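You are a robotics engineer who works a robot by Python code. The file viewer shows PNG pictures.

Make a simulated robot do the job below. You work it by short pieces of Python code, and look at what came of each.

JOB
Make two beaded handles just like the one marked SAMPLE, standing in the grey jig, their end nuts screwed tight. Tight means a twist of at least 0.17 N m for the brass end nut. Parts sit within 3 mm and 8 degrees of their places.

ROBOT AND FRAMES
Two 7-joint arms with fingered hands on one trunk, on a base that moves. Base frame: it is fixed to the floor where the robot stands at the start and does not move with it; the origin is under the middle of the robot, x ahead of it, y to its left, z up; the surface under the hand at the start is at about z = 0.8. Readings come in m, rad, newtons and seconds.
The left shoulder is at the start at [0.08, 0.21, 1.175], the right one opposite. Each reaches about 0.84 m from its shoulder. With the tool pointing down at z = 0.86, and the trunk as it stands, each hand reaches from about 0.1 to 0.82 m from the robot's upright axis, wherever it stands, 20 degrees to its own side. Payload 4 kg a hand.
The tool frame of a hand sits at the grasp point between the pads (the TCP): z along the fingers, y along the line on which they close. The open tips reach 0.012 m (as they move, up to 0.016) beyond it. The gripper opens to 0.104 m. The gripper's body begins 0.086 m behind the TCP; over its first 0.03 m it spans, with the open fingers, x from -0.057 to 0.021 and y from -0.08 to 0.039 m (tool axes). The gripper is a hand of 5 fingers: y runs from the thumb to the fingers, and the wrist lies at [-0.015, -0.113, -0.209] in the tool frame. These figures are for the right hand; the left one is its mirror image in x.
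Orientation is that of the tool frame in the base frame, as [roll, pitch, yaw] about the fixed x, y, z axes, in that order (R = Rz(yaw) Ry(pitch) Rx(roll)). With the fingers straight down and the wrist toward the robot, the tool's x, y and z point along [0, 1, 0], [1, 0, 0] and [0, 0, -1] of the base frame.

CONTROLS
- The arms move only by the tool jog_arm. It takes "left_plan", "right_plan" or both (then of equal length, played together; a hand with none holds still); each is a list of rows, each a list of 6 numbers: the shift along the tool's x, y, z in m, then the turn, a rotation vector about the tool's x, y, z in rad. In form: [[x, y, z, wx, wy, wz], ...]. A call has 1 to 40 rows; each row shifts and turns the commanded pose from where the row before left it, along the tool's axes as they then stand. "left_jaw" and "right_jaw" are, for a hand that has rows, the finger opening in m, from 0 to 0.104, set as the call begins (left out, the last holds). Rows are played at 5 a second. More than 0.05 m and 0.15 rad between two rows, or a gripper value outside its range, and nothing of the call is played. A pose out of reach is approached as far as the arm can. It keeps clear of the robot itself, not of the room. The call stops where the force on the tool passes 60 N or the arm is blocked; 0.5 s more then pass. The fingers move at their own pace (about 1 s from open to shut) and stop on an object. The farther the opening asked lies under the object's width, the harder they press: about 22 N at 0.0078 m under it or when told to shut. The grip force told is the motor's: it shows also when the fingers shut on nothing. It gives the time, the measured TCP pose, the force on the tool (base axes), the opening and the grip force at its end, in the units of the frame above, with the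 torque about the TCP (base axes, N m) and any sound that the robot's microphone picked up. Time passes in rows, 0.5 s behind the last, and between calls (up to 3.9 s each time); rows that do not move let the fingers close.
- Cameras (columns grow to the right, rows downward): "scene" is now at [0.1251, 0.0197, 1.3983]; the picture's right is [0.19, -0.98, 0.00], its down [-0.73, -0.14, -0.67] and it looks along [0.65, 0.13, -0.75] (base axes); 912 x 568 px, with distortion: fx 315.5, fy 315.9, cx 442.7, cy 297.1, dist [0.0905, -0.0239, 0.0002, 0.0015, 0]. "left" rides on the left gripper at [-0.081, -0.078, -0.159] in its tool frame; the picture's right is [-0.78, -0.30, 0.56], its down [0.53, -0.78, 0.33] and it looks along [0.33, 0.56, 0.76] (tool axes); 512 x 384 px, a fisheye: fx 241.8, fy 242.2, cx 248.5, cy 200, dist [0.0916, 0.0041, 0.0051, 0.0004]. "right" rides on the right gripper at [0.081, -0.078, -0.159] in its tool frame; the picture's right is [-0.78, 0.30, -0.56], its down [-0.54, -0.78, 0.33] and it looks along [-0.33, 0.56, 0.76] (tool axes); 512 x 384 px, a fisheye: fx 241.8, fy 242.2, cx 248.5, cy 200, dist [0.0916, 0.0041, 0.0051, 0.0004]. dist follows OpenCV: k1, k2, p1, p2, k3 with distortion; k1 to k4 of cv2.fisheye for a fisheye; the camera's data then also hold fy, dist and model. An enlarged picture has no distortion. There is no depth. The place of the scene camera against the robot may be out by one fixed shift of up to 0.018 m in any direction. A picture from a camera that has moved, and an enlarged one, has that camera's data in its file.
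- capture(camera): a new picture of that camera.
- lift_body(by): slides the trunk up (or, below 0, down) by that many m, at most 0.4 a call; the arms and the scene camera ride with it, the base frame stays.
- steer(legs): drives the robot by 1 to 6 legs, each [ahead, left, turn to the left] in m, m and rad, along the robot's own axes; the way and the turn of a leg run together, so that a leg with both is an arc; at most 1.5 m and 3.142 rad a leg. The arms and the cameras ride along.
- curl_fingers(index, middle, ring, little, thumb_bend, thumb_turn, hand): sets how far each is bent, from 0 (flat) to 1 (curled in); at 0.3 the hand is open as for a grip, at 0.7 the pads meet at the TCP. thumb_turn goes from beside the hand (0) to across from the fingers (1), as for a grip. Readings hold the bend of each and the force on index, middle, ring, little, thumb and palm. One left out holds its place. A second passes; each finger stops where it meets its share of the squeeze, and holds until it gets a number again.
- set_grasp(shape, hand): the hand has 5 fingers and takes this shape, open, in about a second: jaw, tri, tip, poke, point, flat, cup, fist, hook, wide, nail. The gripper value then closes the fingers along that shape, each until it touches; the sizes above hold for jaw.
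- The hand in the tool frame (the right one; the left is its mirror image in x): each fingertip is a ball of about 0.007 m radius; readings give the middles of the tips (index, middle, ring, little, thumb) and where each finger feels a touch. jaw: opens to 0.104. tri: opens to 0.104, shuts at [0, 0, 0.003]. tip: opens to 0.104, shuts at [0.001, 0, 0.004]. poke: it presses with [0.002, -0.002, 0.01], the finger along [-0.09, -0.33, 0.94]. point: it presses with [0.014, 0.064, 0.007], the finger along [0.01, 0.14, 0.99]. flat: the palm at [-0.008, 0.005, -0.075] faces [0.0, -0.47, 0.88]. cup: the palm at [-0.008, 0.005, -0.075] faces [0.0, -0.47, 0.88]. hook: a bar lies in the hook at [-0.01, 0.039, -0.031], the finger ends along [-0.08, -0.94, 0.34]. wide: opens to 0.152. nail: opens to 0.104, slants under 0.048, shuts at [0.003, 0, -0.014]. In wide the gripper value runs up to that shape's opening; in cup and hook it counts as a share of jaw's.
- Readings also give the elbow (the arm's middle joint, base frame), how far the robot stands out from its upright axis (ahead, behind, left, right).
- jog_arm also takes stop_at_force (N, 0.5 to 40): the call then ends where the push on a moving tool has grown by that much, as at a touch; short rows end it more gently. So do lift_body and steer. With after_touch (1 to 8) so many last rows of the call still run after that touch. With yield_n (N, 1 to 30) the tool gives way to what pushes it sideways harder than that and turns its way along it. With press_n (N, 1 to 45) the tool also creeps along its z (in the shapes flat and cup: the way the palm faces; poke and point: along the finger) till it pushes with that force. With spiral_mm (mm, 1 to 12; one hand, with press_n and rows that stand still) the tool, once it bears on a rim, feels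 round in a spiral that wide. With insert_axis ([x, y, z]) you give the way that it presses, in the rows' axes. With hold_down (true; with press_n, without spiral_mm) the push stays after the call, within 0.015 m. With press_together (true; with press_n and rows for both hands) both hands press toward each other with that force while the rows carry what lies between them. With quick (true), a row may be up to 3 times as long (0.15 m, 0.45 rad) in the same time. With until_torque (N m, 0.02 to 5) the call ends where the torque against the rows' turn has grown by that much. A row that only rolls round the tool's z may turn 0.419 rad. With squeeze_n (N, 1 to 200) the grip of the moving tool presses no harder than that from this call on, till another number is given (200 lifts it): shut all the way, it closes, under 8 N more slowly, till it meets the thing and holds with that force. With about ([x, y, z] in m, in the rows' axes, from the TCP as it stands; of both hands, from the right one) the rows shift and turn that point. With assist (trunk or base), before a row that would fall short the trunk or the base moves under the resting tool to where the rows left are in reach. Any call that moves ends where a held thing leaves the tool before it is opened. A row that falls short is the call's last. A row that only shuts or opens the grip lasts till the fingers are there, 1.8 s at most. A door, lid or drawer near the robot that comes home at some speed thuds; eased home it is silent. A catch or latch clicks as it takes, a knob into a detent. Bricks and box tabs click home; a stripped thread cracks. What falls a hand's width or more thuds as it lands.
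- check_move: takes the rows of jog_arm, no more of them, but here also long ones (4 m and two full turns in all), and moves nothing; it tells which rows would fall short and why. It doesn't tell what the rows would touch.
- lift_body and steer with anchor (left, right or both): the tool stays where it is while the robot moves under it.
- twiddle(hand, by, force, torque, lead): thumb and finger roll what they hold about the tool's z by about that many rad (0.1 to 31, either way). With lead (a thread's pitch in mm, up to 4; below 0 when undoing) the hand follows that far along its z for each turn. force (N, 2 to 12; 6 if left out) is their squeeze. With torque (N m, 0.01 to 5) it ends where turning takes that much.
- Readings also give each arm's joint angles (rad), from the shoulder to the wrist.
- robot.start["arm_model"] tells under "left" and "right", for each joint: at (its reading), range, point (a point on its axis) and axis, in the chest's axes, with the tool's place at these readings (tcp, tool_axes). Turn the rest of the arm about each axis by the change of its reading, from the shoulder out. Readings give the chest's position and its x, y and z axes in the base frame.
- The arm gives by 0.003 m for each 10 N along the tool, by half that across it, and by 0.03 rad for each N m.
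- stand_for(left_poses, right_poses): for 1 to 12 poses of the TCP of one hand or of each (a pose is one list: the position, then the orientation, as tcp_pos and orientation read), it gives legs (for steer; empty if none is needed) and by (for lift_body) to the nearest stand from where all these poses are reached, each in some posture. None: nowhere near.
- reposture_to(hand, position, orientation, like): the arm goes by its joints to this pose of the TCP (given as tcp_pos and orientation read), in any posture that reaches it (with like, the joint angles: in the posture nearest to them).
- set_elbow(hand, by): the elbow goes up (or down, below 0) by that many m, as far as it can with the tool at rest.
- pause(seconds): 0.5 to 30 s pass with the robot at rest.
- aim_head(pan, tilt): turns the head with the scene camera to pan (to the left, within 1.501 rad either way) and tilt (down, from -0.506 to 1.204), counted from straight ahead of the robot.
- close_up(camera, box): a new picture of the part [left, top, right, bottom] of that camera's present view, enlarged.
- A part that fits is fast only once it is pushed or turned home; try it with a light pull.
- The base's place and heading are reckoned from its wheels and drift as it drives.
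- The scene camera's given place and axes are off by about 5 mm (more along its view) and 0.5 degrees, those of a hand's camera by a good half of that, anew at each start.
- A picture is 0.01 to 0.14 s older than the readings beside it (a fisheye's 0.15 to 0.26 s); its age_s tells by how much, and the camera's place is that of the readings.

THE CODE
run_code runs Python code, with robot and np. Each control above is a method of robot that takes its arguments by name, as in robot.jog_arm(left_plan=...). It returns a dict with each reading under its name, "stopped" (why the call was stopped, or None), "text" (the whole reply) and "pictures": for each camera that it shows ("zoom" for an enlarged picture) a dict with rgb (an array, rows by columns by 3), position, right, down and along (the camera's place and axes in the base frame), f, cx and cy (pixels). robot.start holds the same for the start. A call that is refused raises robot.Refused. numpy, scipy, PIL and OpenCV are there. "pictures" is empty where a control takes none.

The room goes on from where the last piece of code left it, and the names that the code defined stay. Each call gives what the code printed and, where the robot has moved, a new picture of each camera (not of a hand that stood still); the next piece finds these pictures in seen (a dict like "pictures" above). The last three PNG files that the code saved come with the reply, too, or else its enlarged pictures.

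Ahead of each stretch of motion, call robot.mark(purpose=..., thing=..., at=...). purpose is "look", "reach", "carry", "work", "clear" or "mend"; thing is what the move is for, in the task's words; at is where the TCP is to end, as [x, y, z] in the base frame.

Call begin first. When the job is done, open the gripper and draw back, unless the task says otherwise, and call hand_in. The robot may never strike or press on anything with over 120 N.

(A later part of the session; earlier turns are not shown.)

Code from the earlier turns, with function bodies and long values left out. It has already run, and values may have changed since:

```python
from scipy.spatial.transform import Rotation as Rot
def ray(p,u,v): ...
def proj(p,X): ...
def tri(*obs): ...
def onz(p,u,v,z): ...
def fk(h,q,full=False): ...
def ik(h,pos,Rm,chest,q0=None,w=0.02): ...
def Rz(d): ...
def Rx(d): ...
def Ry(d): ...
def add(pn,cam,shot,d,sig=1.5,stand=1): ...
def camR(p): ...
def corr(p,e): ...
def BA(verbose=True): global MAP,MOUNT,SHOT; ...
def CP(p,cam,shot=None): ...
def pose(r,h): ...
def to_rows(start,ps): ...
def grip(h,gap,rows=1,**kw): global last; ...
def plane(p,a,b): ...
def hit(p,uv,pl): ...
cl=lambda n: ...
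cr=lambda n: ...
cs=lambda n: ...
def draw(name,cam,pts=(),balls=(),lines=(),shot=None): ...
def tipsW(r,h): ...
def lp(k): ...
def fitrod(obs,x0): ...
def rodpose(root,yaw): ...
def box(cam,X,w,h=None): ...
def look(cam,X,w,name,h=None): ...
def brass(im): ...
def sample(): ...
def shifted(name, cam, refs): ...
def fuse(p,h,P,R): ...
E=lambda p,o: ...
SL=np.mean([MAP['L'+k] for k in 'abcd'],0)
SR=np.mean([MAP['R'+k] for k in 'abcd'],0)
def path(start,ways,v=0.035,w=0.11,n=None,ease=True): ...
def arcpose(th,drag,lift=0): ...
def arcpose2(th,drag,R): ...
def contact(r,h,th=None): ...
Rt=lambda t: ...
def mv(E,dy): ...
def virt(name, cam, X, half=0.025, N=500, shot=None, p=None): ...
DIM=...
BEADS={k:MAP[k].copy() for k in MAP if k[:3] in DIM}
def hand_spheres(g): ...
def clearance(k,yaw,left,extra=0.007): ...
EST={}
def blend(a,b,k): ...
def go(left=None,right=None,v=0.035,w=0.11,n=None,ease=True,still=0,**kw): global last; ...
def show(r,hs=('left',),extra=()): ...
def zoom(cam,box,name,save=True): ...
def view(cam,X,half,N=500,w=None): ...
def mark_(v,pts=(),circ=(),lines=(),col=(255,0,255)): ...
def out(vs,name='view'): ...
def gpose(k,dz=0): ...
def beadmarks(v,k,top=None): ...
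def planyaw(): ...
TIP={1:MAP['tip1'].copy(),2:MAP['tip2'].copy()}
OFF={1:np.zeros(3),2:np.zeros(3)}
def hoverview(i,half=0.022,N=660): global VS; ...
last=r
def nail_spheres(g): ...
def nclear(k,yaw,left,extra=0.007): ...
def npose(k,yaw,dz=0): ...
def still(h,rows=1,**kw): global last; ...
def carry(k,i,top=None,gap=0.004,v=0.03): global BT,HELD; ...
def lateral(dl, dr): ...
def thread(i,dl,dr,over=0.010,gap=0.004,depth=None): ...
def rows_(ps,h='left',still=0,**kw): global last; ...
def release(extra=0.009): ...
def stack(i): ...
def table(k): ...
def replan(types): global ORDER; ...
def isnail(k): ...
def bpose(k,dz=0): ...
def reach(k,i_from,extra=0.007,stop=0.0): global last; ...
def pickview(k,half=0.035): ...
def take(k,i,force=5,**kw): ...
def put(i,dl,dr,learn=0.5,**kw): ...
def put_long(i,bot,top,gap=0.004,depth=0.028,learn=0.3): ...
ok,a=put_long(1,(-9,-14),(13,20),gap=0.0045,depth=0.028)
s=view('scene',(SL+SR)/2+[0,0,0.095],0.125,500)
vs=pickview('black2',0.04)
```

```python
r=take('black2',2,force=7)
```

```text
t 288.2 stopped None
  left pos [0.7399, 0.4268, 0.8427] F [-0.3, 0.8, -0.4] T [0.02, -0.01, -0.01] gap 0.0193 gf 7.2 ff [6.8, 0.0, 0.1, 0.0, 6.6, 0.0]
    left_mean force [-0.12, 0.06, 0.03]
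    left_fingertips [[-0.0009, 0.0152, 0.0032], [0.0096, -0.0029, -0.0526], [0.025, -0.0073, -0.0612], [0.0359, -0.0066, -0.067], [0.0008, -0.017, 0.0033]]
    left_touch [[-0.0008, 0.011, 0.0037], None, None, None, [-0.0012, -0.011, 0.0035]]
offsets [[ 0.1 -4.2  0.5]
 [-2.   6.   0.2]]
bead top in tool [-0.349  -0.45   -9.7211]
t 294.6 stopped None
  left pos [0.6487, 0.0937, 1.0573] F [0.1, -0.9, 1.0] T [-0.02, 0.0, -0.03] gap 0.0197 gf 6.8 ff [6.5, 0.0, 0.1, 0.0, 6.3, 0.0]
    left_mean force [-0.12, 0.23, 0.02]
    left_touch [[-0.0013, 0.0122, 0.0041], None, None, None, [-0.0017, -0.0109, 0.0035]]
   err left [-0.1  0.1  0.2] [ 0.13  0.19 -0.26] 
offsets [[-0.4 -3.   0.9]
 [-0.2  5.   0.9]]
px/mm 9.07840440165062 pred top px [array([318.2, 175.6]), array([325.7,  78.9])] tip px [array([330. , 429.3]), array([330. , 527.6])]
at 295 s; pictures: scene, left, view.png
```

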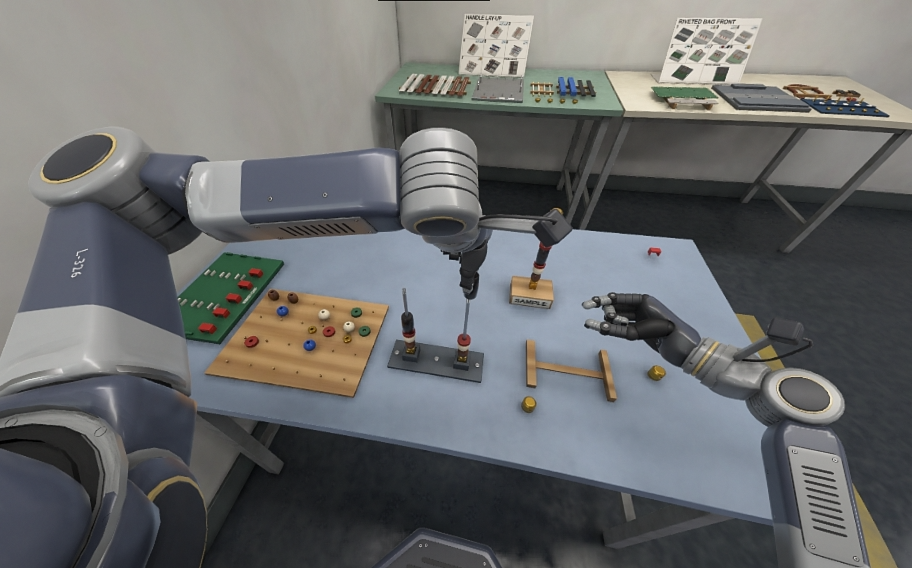

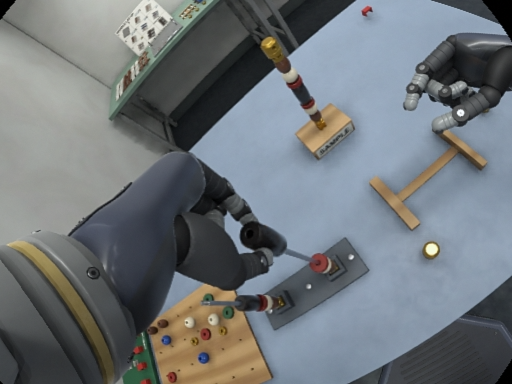

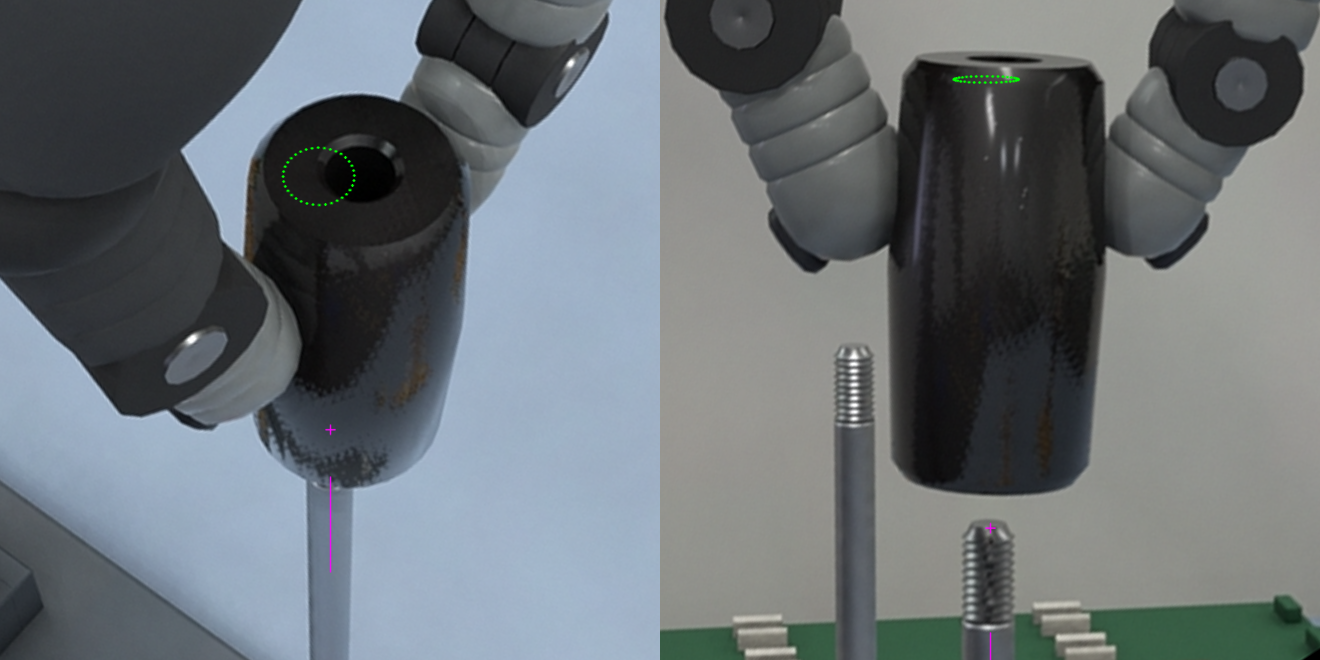

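```python
ok,a=put_long(2,(19,3),(27,15),gap=0.0042,depth=0.028,learn=0.2); print(ok)
if ok: release(0.007); a+=[view('scene',(SL+SR)/2+[0,0,0.095],0.125,440)]
out(a,'threaded')
print(BEADS['redA'],BEADS['whiteA'],BEADS['whiteB'],BEADS['brassC'],BEADS['brassA'],BEADS['redD'])
```

```text
tilt deg [-0.2048 -1.7035  0.    ] bottom off [-0.1011 -3.0166  0.    ]
t 296.8 stopped None
  left pos [0.6476, 0.0961, 1.0251] F [0.2, 0.0, -0.2] T [-0.02, 0.0, 0.0] gap 0.0198 gf 7.6 ff [6.6, 0.1, 0.0, 0.0, 6.3, 0.1]
    left_touch [[-0.0009, 0.012, 0.0042], None, None, None, [-0.0024, -0.0116, 0.0031]]
   err [-0.2 -0.7  0.1] 
offsets [[ 0.  -3.2  1. ]
 [-2.6  4.2  0.2]]
True
t 298.3 stopped None
  left pos [0.6476, 0.096, 1.0255] F [-0.1, 0.7, 0.1] T [-0.01, 0.03, 0.03] gap 0.0302 gf 0.1 ff [0.0, 0.0, 0.0, 0.0, 0.1, 0.0]
    left_mean force [-0.01, -0.01, -0.06]
    left_fingertips [[0.0003, 0.0224, 0.004], [0.0093, -0.0044, -0.0478], [0.0249, -0.008, -0.0575], [0.0352, -0.0078, -0.0622], [0.0007, -0.0234, 0.0034]]
[0.6638 0.401  0.817 ] [0.7028 0.4302 0.8297] [0.6814 0.3597 0.8296] [0.6611 0.4399 0.817 ] [0.6538 0.3529 0.817 ] [0.6061 0.5504 0.817 ]
at 298 s; pictures: scene, left, threaded.png
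```

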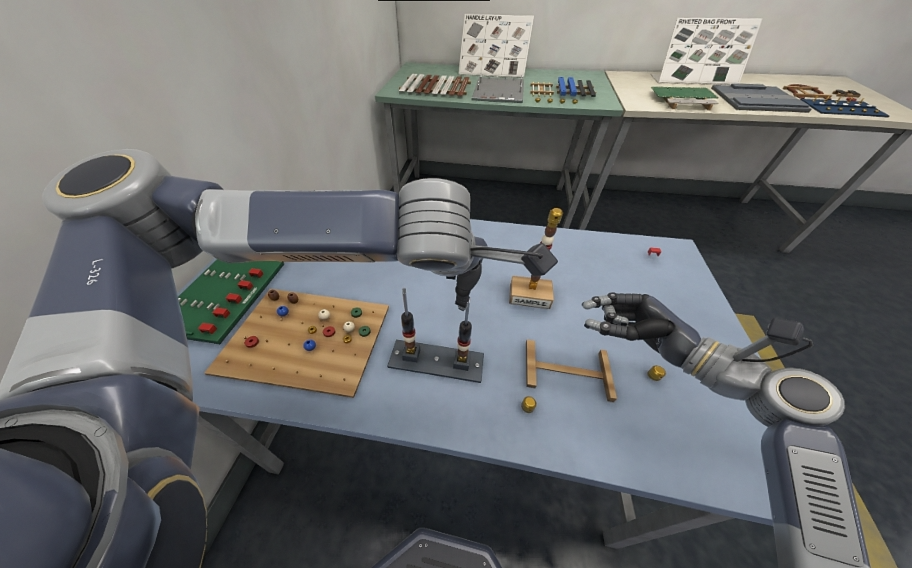

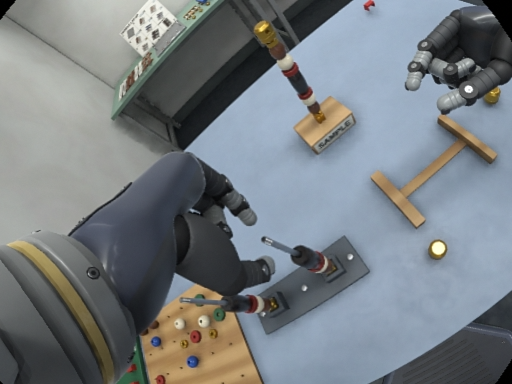

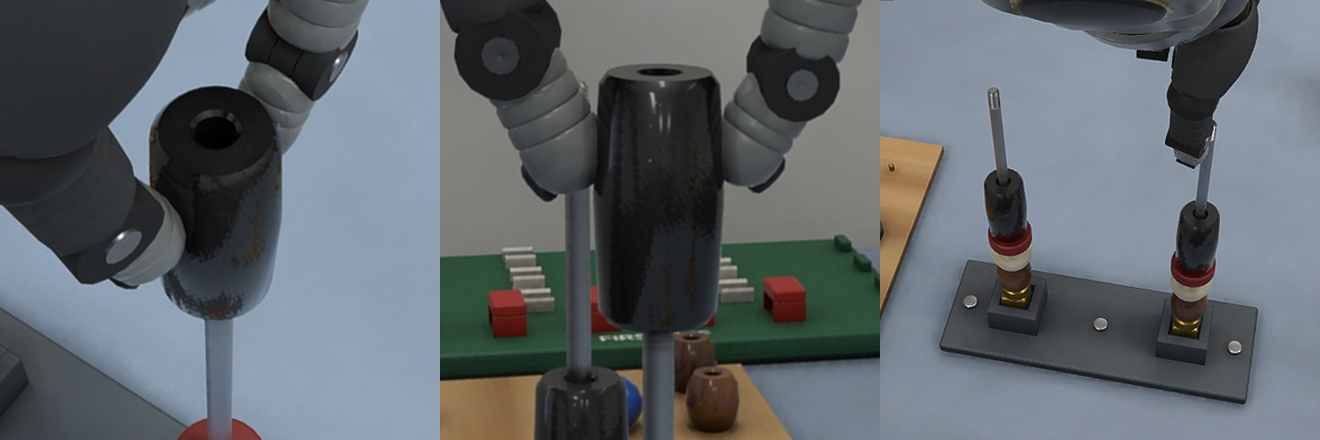

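```python
for t in (['red','whi','red','whi','bro','bro','bra','bra'],['red','whi','bro','bra','red','whi','bro','bra']):
    replan(t); print()
```

```text
redD -5 7.3
whiteA -40 6.9
redA 10 6.5
whiteB -35 4.0
brown1 -10 28.3
brown2 -50 7.6
brassA -5 5.7
brassC -85 6.3

redD -5 7.3
whiteA -40 6.9
brown1 -10 28.3
brassC -10 3.2
redA 10 6.5
whiteB -35 4.0
brown2 -50 7.6
brassA -5 5.7
at 298 s; pictures: none, as the robot has not moved
```

```python
replan(['red','whi','red','whi','bro','bro','bra','bra'])
r=reach('redD',2); vs=pickview('redD')
```

```text
redD -5 7.3
whiteA -40 6.9
redA 10 6.5
whiteB -35 4.0
brown1 -10 28.3
brown2 -50 7.6
brassA -5 5.7
brassC -85 6.3
t 302.0 stopped None
  left pos [0.6212, 0.4312, 0.9692] F [-0.5, 0.0, -0.4] T [-0.01, 0.01, 0.01] gap 0.0303 gf 0.0 ff [0.0, 0.1, 0.0, 0.0, 0.0, 0.1]
   err left [ 0.2 -0.5 -0.8] [-0.4   0.07 -0.15] 
t 306.9 stopped None
  left pos [0.6065, 0.5535, 0.8034] F [-0.7, -0.3, -0.6] T [-0.02, 0.02, -0.02] gap 0.0335 gf 0.0 ff [0.1, 0.0, 0.0, 0.0, 0.0, 0.1]
   err left [-0.1  0.7 -0.5] [ 0.08  0.2  -0.2 ]
at 307 s; pictures: scene, left, view.png
```

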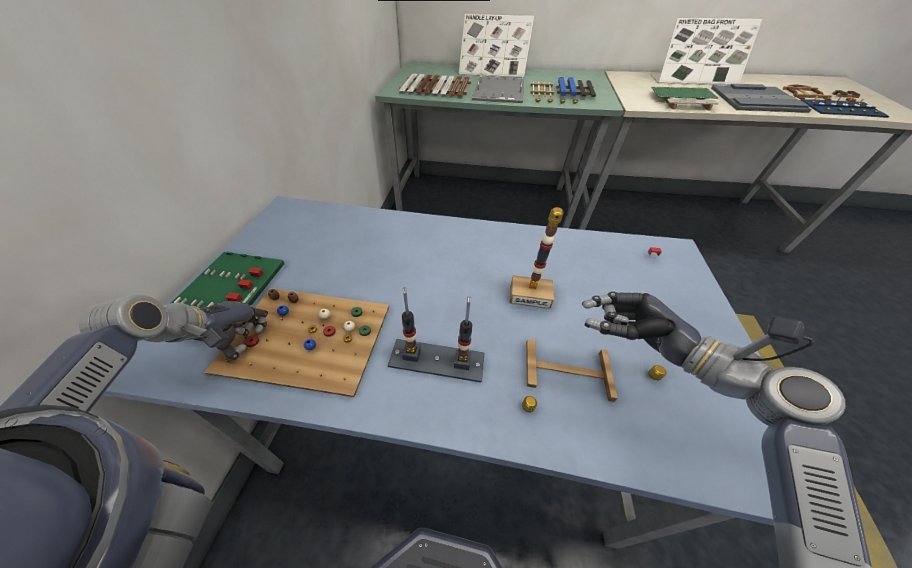

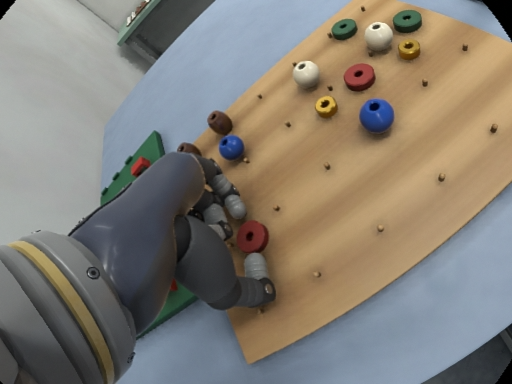

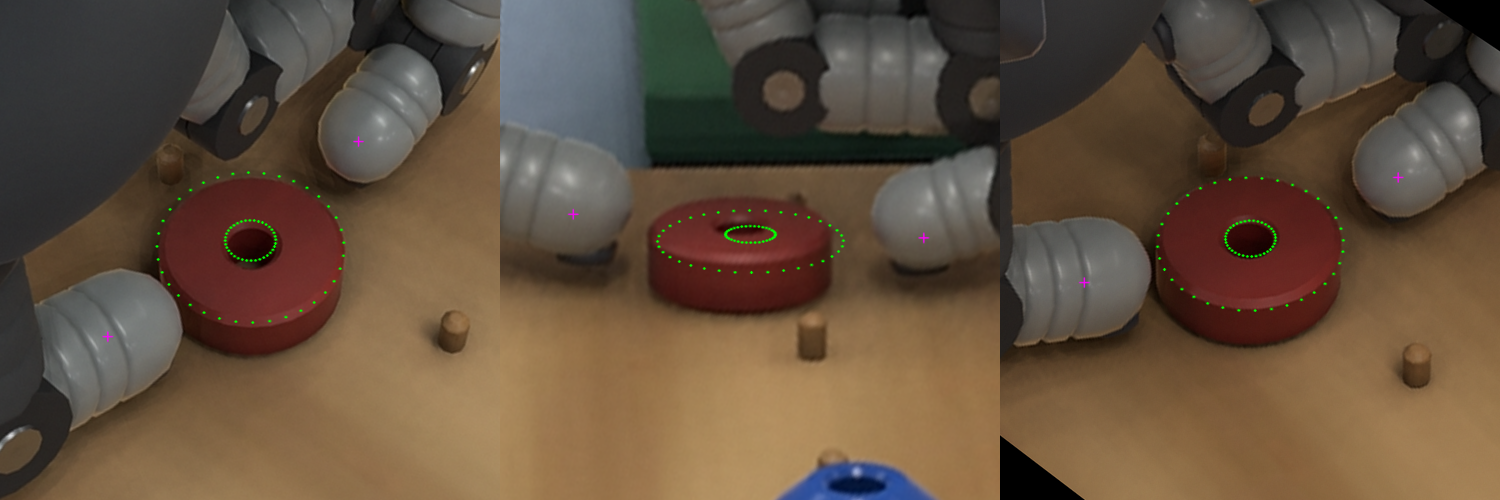

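```python
r=take('redD',1,force=5)
```

```text
t 308.4 stopped None
  left pos [0.606, 0.5538, 0.8043] F [-1.0, 1.2, 3.0] T [0.0, 0.03, 0.0] gap 0.0204 gf 5.1 ff [5.1, 0.0, 0.0, 0.0, 6.3, 0.0]
    left_mean force [0.08, -0.12, 0.62]
    left_fingertips [[-0.0032, 0.0171, -0.0141], [0.0088, -0.0028, -0.0536], [0.025, -0.0066, -0.0606], [0.0358, -0.0078, -0.0666], [-0.0026, -0.0189, -0.0144]]
    left_touch [[-0.0043, 0.012, -0.0099], None, None, None, [-0.004, -0.0129, -0.0103]]
offsets [[-1.1 -5.1  4.2]
 [-1.4  6.   4.1]]
bead top in tool [ -2.8469  -0.675  -10.5   ]
t 313.7 stopped None
  left pos [0.6464, 0.207, 1.0218] F [-0.4, 0.3, 0.1] T [-0.01, -0.01, 0.03] gap 0.0198 gf 5.3 ff [4.5, 0.0, 0.0, 0.0, 4.5, 0.0]
    left_mean force [-0.1, -0.4, 0.13]
    left_touch [[-0.006, 0.0121, -0.0074], None, None, None, [-0.0053, -0.0144, -0.0087]]
   err left [0.7 0.2 1.7] [-0.05  0.1  -0.09] 
offsets [[-2.3 -4.5  7. ]
 [-1.5  5.1  6.6]]
px/mm 15.0 pred top px [array([309.1, 236. ]), array([322.8, 182.9])] tip px [array([330. , 363.5]), array([330., 389.])]
at 314 s; pictures: scene, left, view.png
```

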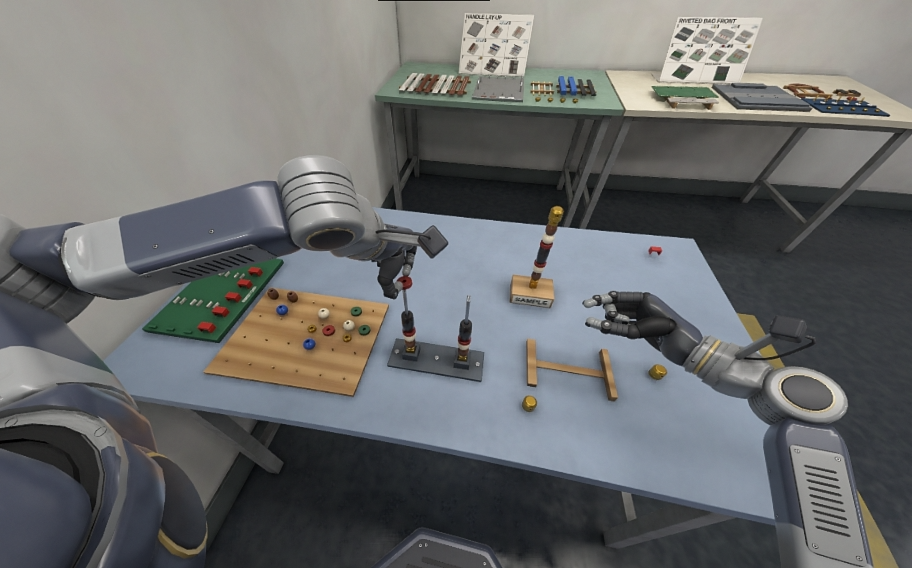

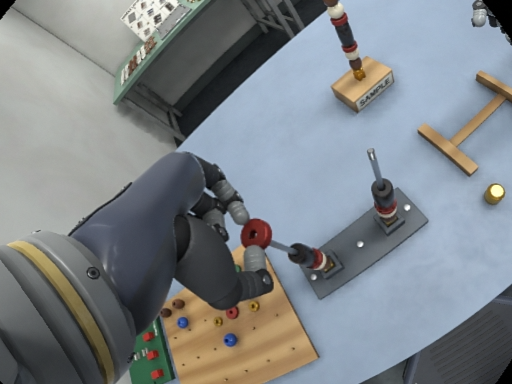

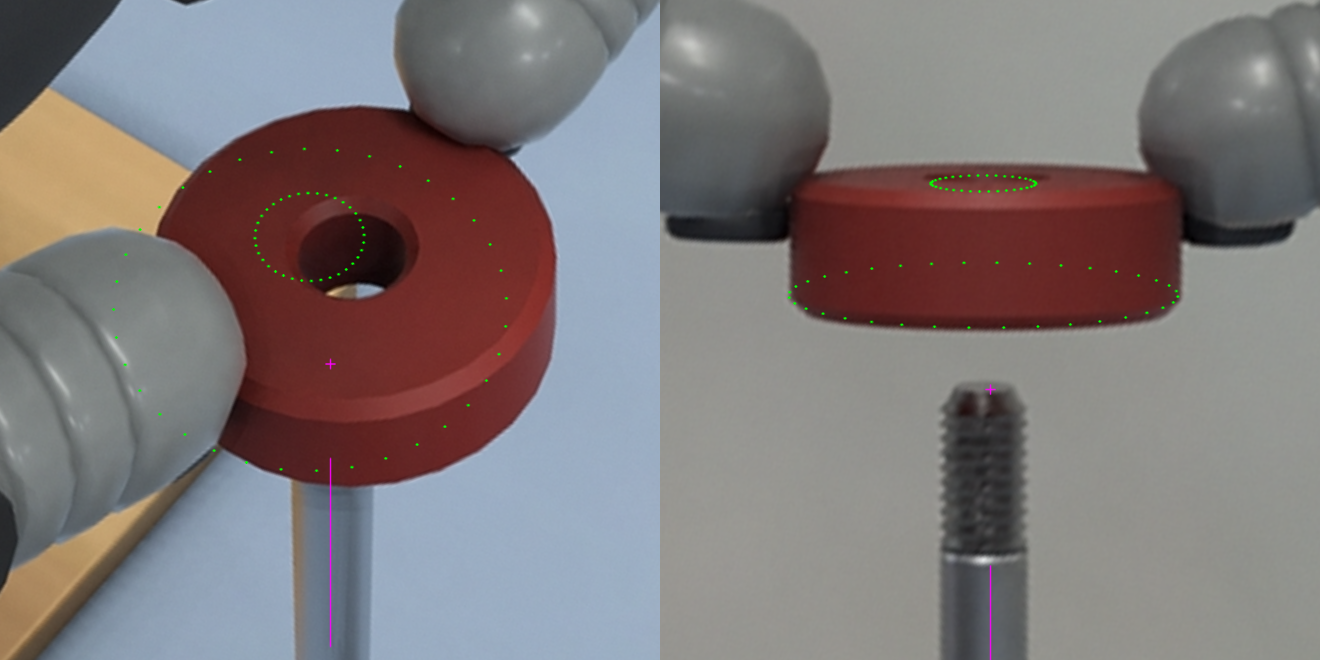

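```python
ok=put(1,21,1,gap=0.0055,over=0.008,learn=0.2); print(ok)
```

```text
offset mm [-0.1307 -1.9085  0.    ]
t 315.3 stopped None
  left pos [0.6475, 0.2083, 0.9997] F [0.2, -0.5, -0.8] T [0.0, 0.05, 0.01] gap 0.019 gf 5.2 ff [4.7, 0.0, 0.0, 0.1, 4.8, 0.0]
    left_touch [[-0.0062, 0.0133, -0.007], None, None, None, [-0.0053, -0.0133, -0.0082]]
   err [ 1.4 -0.4  0.6] 
offsets [[-3.7 -3.8  6.7]
 [-2.6  4.5  7.2]]
t 316.8 stopped None
  left pos [0.6476, 0.2083, 0.9999] F [0.3, -0.1, -0.3] T [-0.02, 0.02, -0.01] gap 0.0349 gf 0.1 ff [0.0, 0.0, 0.0, 0.0, 0.1, 0.0]
    left_mean force [0.28, -0.04, 0.01]
    left_fingertips [[-0.0021, 0.0246, -0.0139], [0.0078, -0.004, -0.0485], [0.0244, -0.006, -0.0573], [0.0374, -0.0077, -0.0641], [-0.002, -0.026, -0.0157]]
True
at 317 s; pictures: scene, left, threaded.png
```

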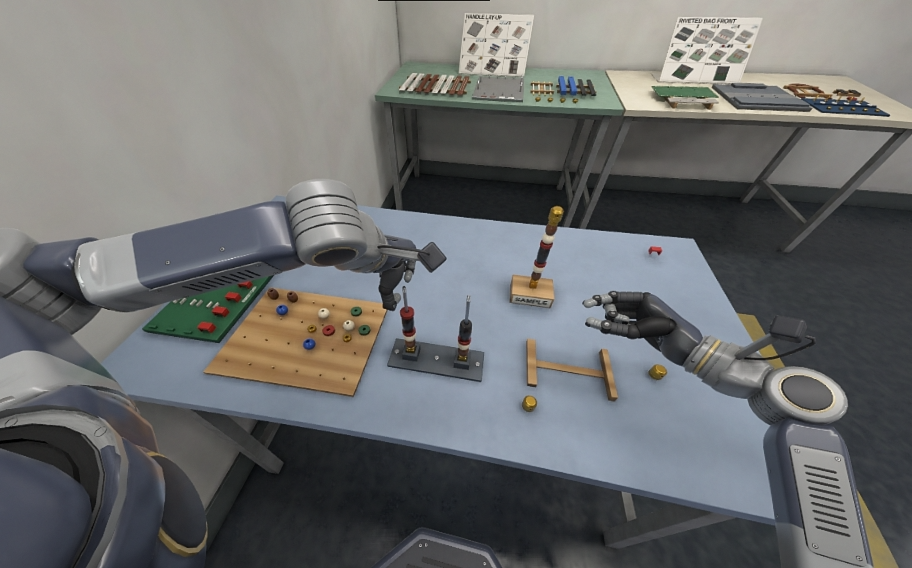

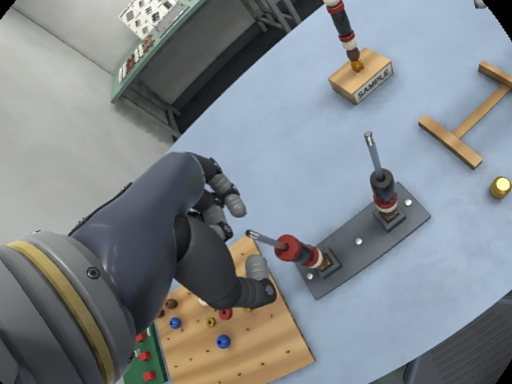

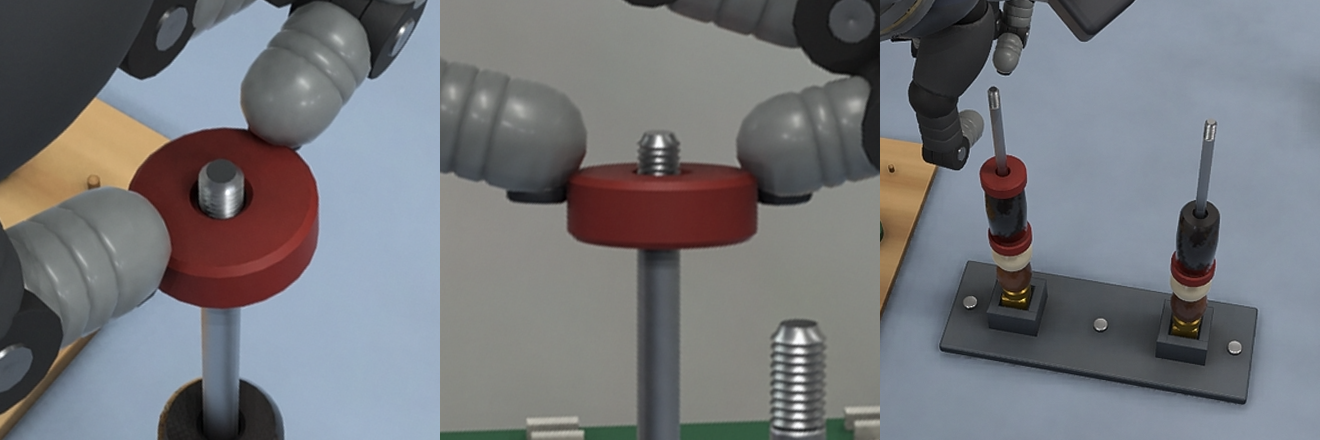

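```python
r=reach('whiteA',1); vs=pickview('whiteA')
```

```text
t 318.8 stopped None
  left pos [0.6833, 0.3582, 0.9693] F [0.3, 0.1, 0.1] T [0.01, -0.03, -0.01] gap 0.0351 gf 0.1 ff [0.0, 0.0, 0.1, 0.0, 0.0, 0.0]
   err left [ 0.1  0.2 -0.7] [ 0.01  0.16 -0.  ] 
t 323.1 stopped None
  left pos [0.703, 0.4305, 0.8217] F [-0.3, -0.4, 0.4] T [-0.02, -0.01, 0.01] gap 0.0285 gf 0.1 ff [0.0, 0.0, 0.0, 0.0, 0.0, 0.0]
   err left [-0.   0.5 -1.1] [-0.17 -0.2   0.08]
at 323 s; pictures: scene, left, view.png
```

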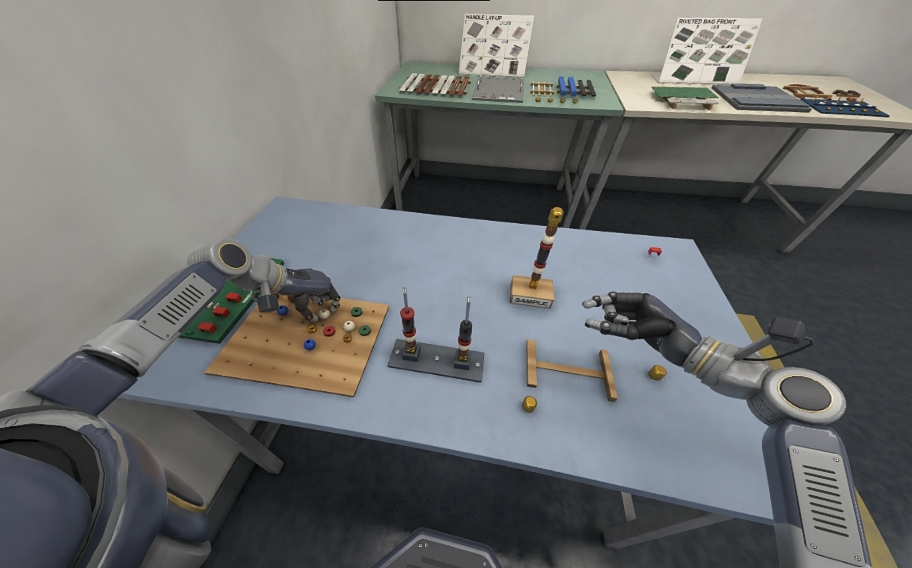

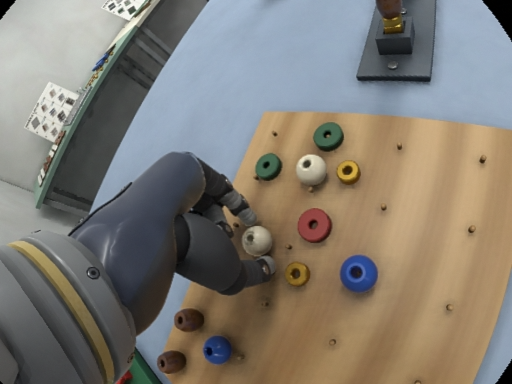

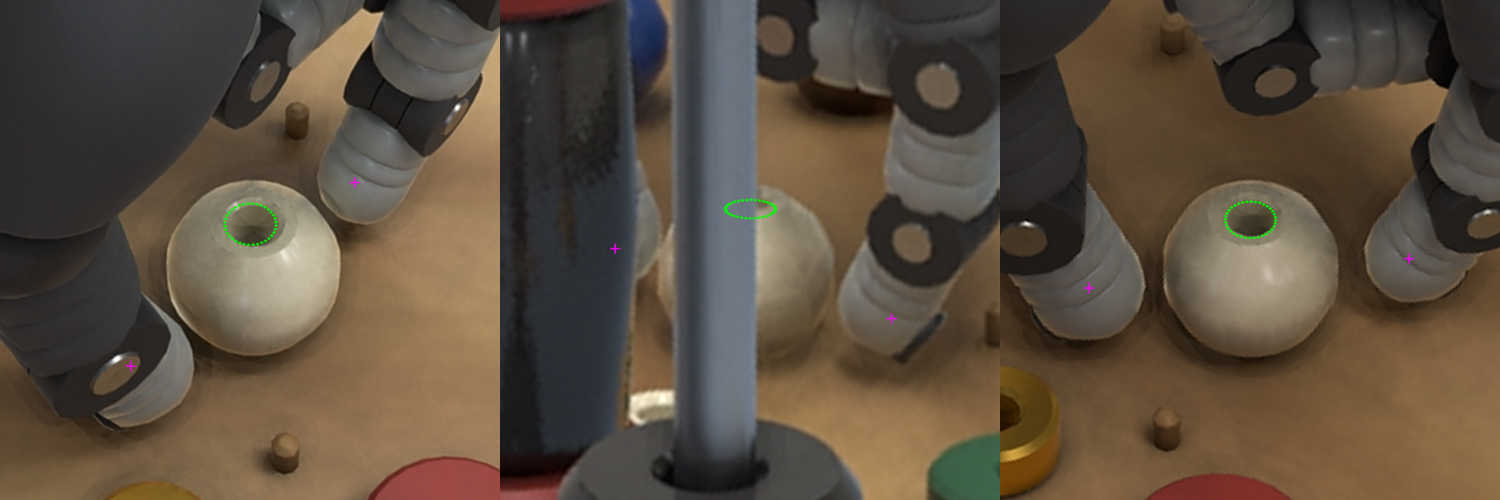

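```python
r=take('whiteA',1,force=5.5)
```

```text
t 324.4 stopped None
  left pos [0.703, 0.4307, 0.8219] F [0.4, -0.8, 0.9] T [0.05, 0.02, -0.04] gap 0.0193 gf 5.6 ff [5.3, 0.0, 0.1, 0.1, 5.3, 0.0]
    left_mean force [0.09, 0.02, -0.04]
    left_fingertips [[0.0002, 0.0164, 0.0037], [0.0075, -0.0042, -0.0524], [0.0243, -0.0082, -0.0606], [0.0362, -0.0083, -0.067], [-0.0003, -0.0165, 0.0022]]
    left_touch [[-0.0001, 0.0128, 0.0044], None, None, None, [0.0, -0.0125, 0.0025]]
offsets [[-0.3 -3.6  0.7]
 [ 0.3  4.   0.3]]
bead top in tool [-0.1144  0.05   -7.2009]
t 329.1 stopped None
  left pos [0.6453, 0.2038, 1.0361] F [0.5, 0.9, -0.2] T [-0.01, -0.01, -0.01] gap 0.0193 gf 5.6 ff [5.2, 0.0, 0.0, 0.0, 5.3, 0.0]
    left_mean force [-0.16, 0.01, -0.08]
    left_touch [[-0.0003, 0.013, 0.0037], None, None, None, [-0.0002, -0.0116, 0.0022]]
   err left [ 0.5 -0.7 -0.1] [ 0.28 -0.06  0.26] 
offsets [[-0.5 -3.4  0. ]
 [ 0.1  4.9  0. ]]
px/mm 13.524590163934427 pred top px [array([309.6, 197.1]), array([323. , 118.5])] tip px [array([330. , 405.1]), array([330. , 468.4])]
at 329 s; pictures: scene, left, view.png
```

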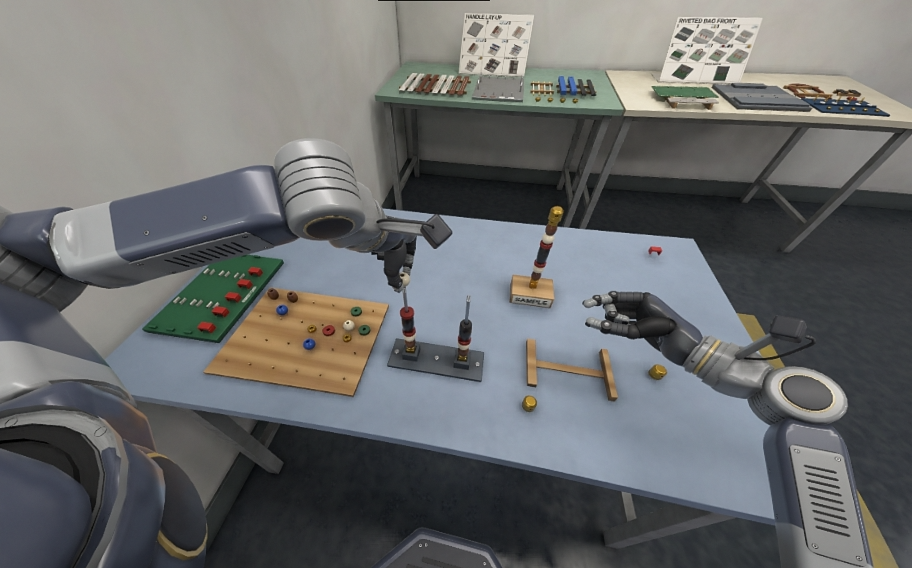

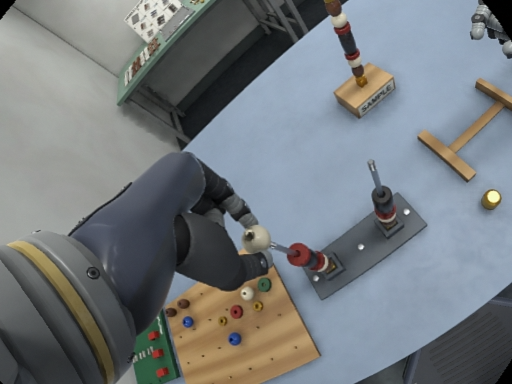

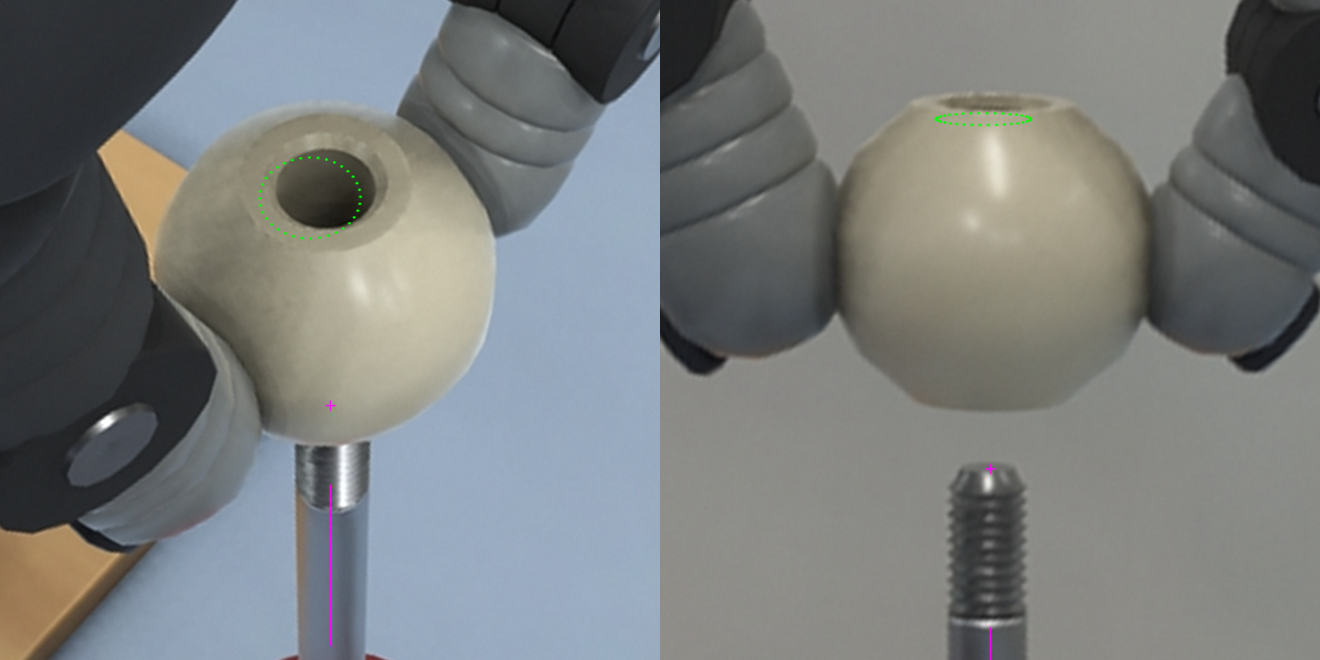

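```python
ok=put(1,-7,4,gap=0.0045,over=0.003,learn=0.5); print(ok)
```

```text
offset mm [0.4042 1.0208 0.    ]
t 331.0 stopped None
  left pos [0.6438, 0.2026, 1.0071] F [-0.4, -0.3, 0.5] T [0.01, -0.01, -0.06] gap 0.0193 gf 5.6 ff [5.2, 0.0, 0.1, 0.0, 5.3, 0.0]
    left_touch [[0.0005, 0.0126, 0.0037], None, None, None, [0.001, -0.0128, 0.0028]]
   err [-0.8 -0.7 -0.8] 
offsets [[ 0.3 -3.8  0. ]
 [ 1.3  3.7  0.6]]
t 332.5 stopped None
  left pos [0.6438, 0.2026, 1.0072] F [-0.6, -0.7, 0.7] T [0.01, 0.0, 0.0] gap 0.0317 gf 0.0 ff [0.0, 0.0, 0.0, 0.0, 0.1, 0.0]
    left_mean force [0.32, 0.26, -0.04]
    left_fingertips [[0.0003, 0.0237, 0.0033], [0.0087, -0.0045, -0.0486], [0.0247, -0.0053, -0.0582], [0.0362, -0.008, -0.062], [0.0005, -0.0253, 0.0028]]
True
at 333 s; pictures: scene, left, threaded.png
```

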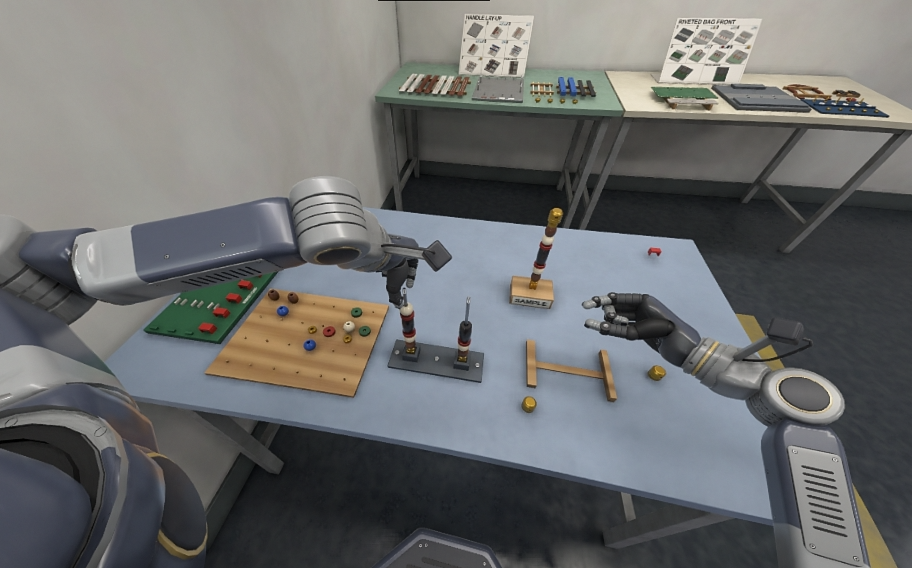

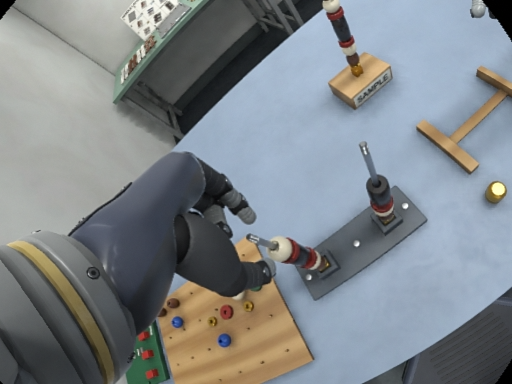

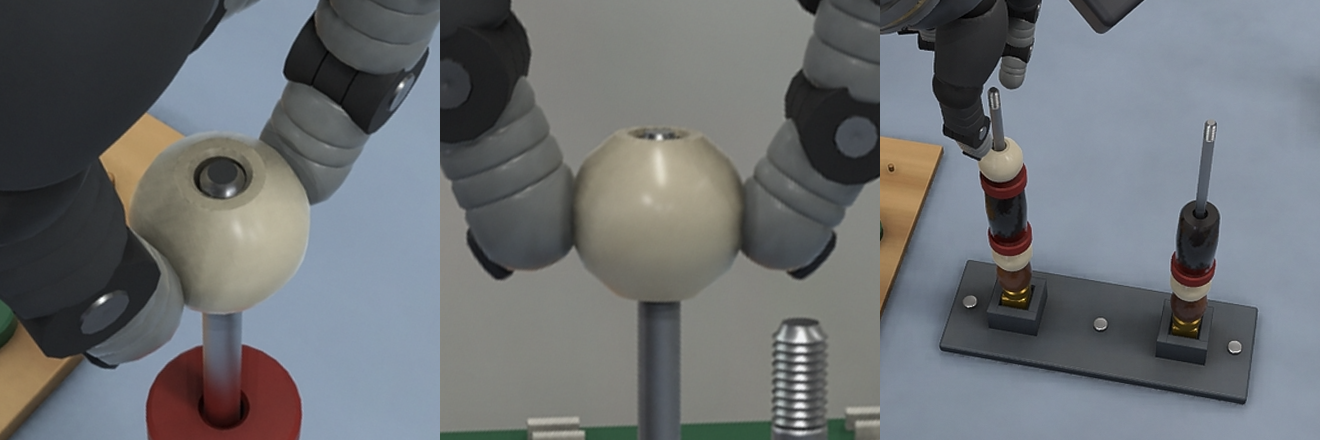

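```python
r=reach('redA',1); vs=pickview('redA')
```

```text
t 334.6 stopped None
  left pos [0.6574, 0.3421, 0.9702] F [0.4, -0.2, -0.3] T [-0.02, -0.01, -0.04] gap 0.0317 gf 0.1 ff [0.0, 0.1, 0.0, 0.0, 0.1, 0.0]
   err left [ 0.5 -0.   0.2] [-0.17  0.01 -0.09] 
t 338.9 stopped None
  left pos [0.6638, 0.4037, 0.8044] F [0.7, 0.0, -0.5] T [-0.01, -0.02, 0.0] gap 0.0339 gf 0.0 ff [0.1, 0.0, 0.1, 0.1, 0.1, 0.0]
   err left [0.1 0.2 0.5] [-0.16 -0.06  0.15]
at 339 s; pictures: scene, left, view.png
```

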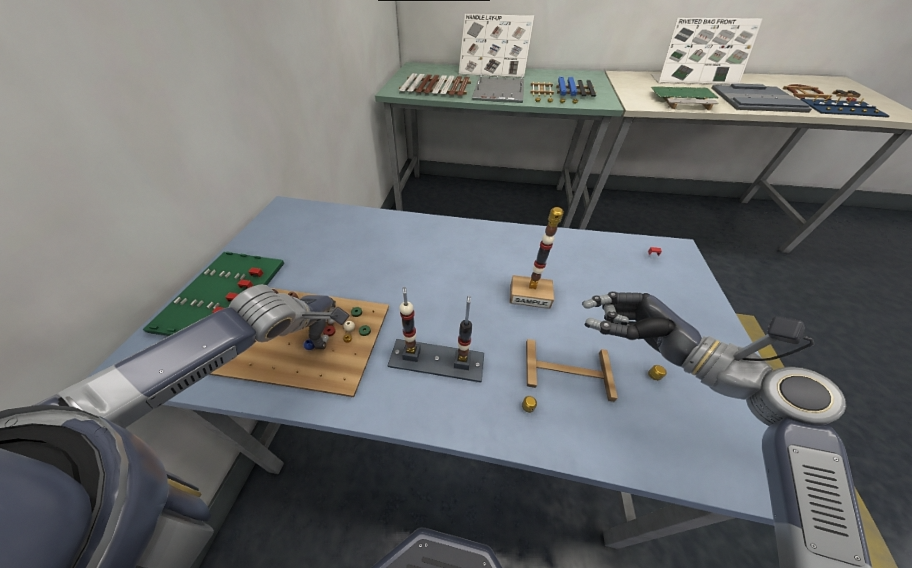

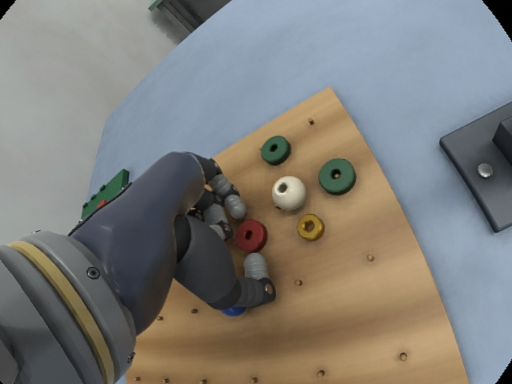

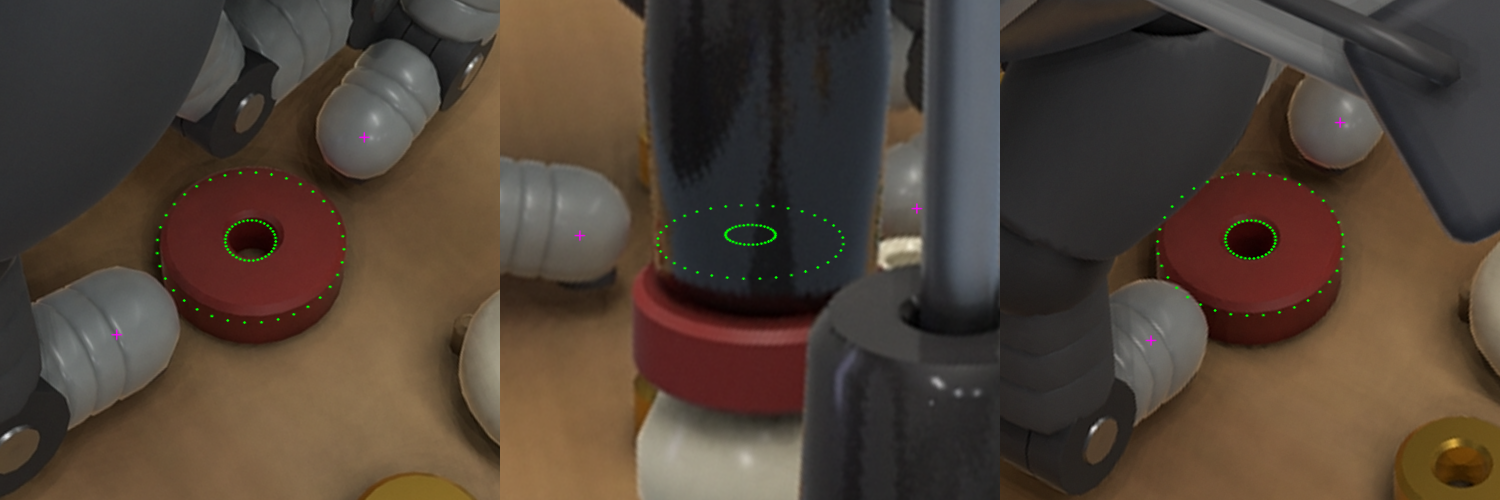

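```python
r=take('redA',2,force=5)
```

```text
t 340.4 stopped None
  left pos [0.6643, 0.4035, 0.8052] F [0.5, 0.6, 2.5] T [0.03, 0.01, -0.02] gap 0.0202 gf 5.5 ff [5.5, 0.1, 0.0, 0.0, 6.0, 0.1]
    left_mean force [0.06, 0.11, 1.02]
    left_fingertips [[-0.0035, 0.017, -0.0126], [0.0089, -0.004, -0.053], [0.0254, -0.0072, -0.061], [0.0355, -0.008, -0.0664], [-0.0036, -0.0192, -0.0154]]
    left_touch [[-0.0017, 0.0118, -0.0093], None, None, None, [-0.0009, -0.0135, -0.0088]]
offsets [[ 1.8 -5.2  3.3]
 [ 2.7  5.7  6.6]]
bead top in tool [ -2.7748  -0.975  -10.5   ]
t 346.6 stopped None
  left pos [0.6491, 0.0958, 1.0209] F [0.5, -0.1, -0.1] T [0.02, 0.01, 0.0] gap 0.0194 gf 4.7 ff [4.6, 0.0, 0.0, 0.0, 4.7, 0.0]
    left_mean force [-0.15, -0.14, -0.18]
    left_touch [[-0.0005, 0.0123, -0.0077], None, None, None, [0.0, -0.0134, -0.0067]]
   err left [-0.3 -0.8  1.2] [-0.17 -0.02 -0.09] 
offsets [[ 3.  -4.7  4.9]
 [ 3.6  5.8  8.7]]
px/mm 15.0 pred top px [array([305. , 237.8]), array([318.8, 184.6])] tip px [array([330. , 363.5]), array([330. , 388.3])]
at 347 s; pictures: scene, left, view.png
```

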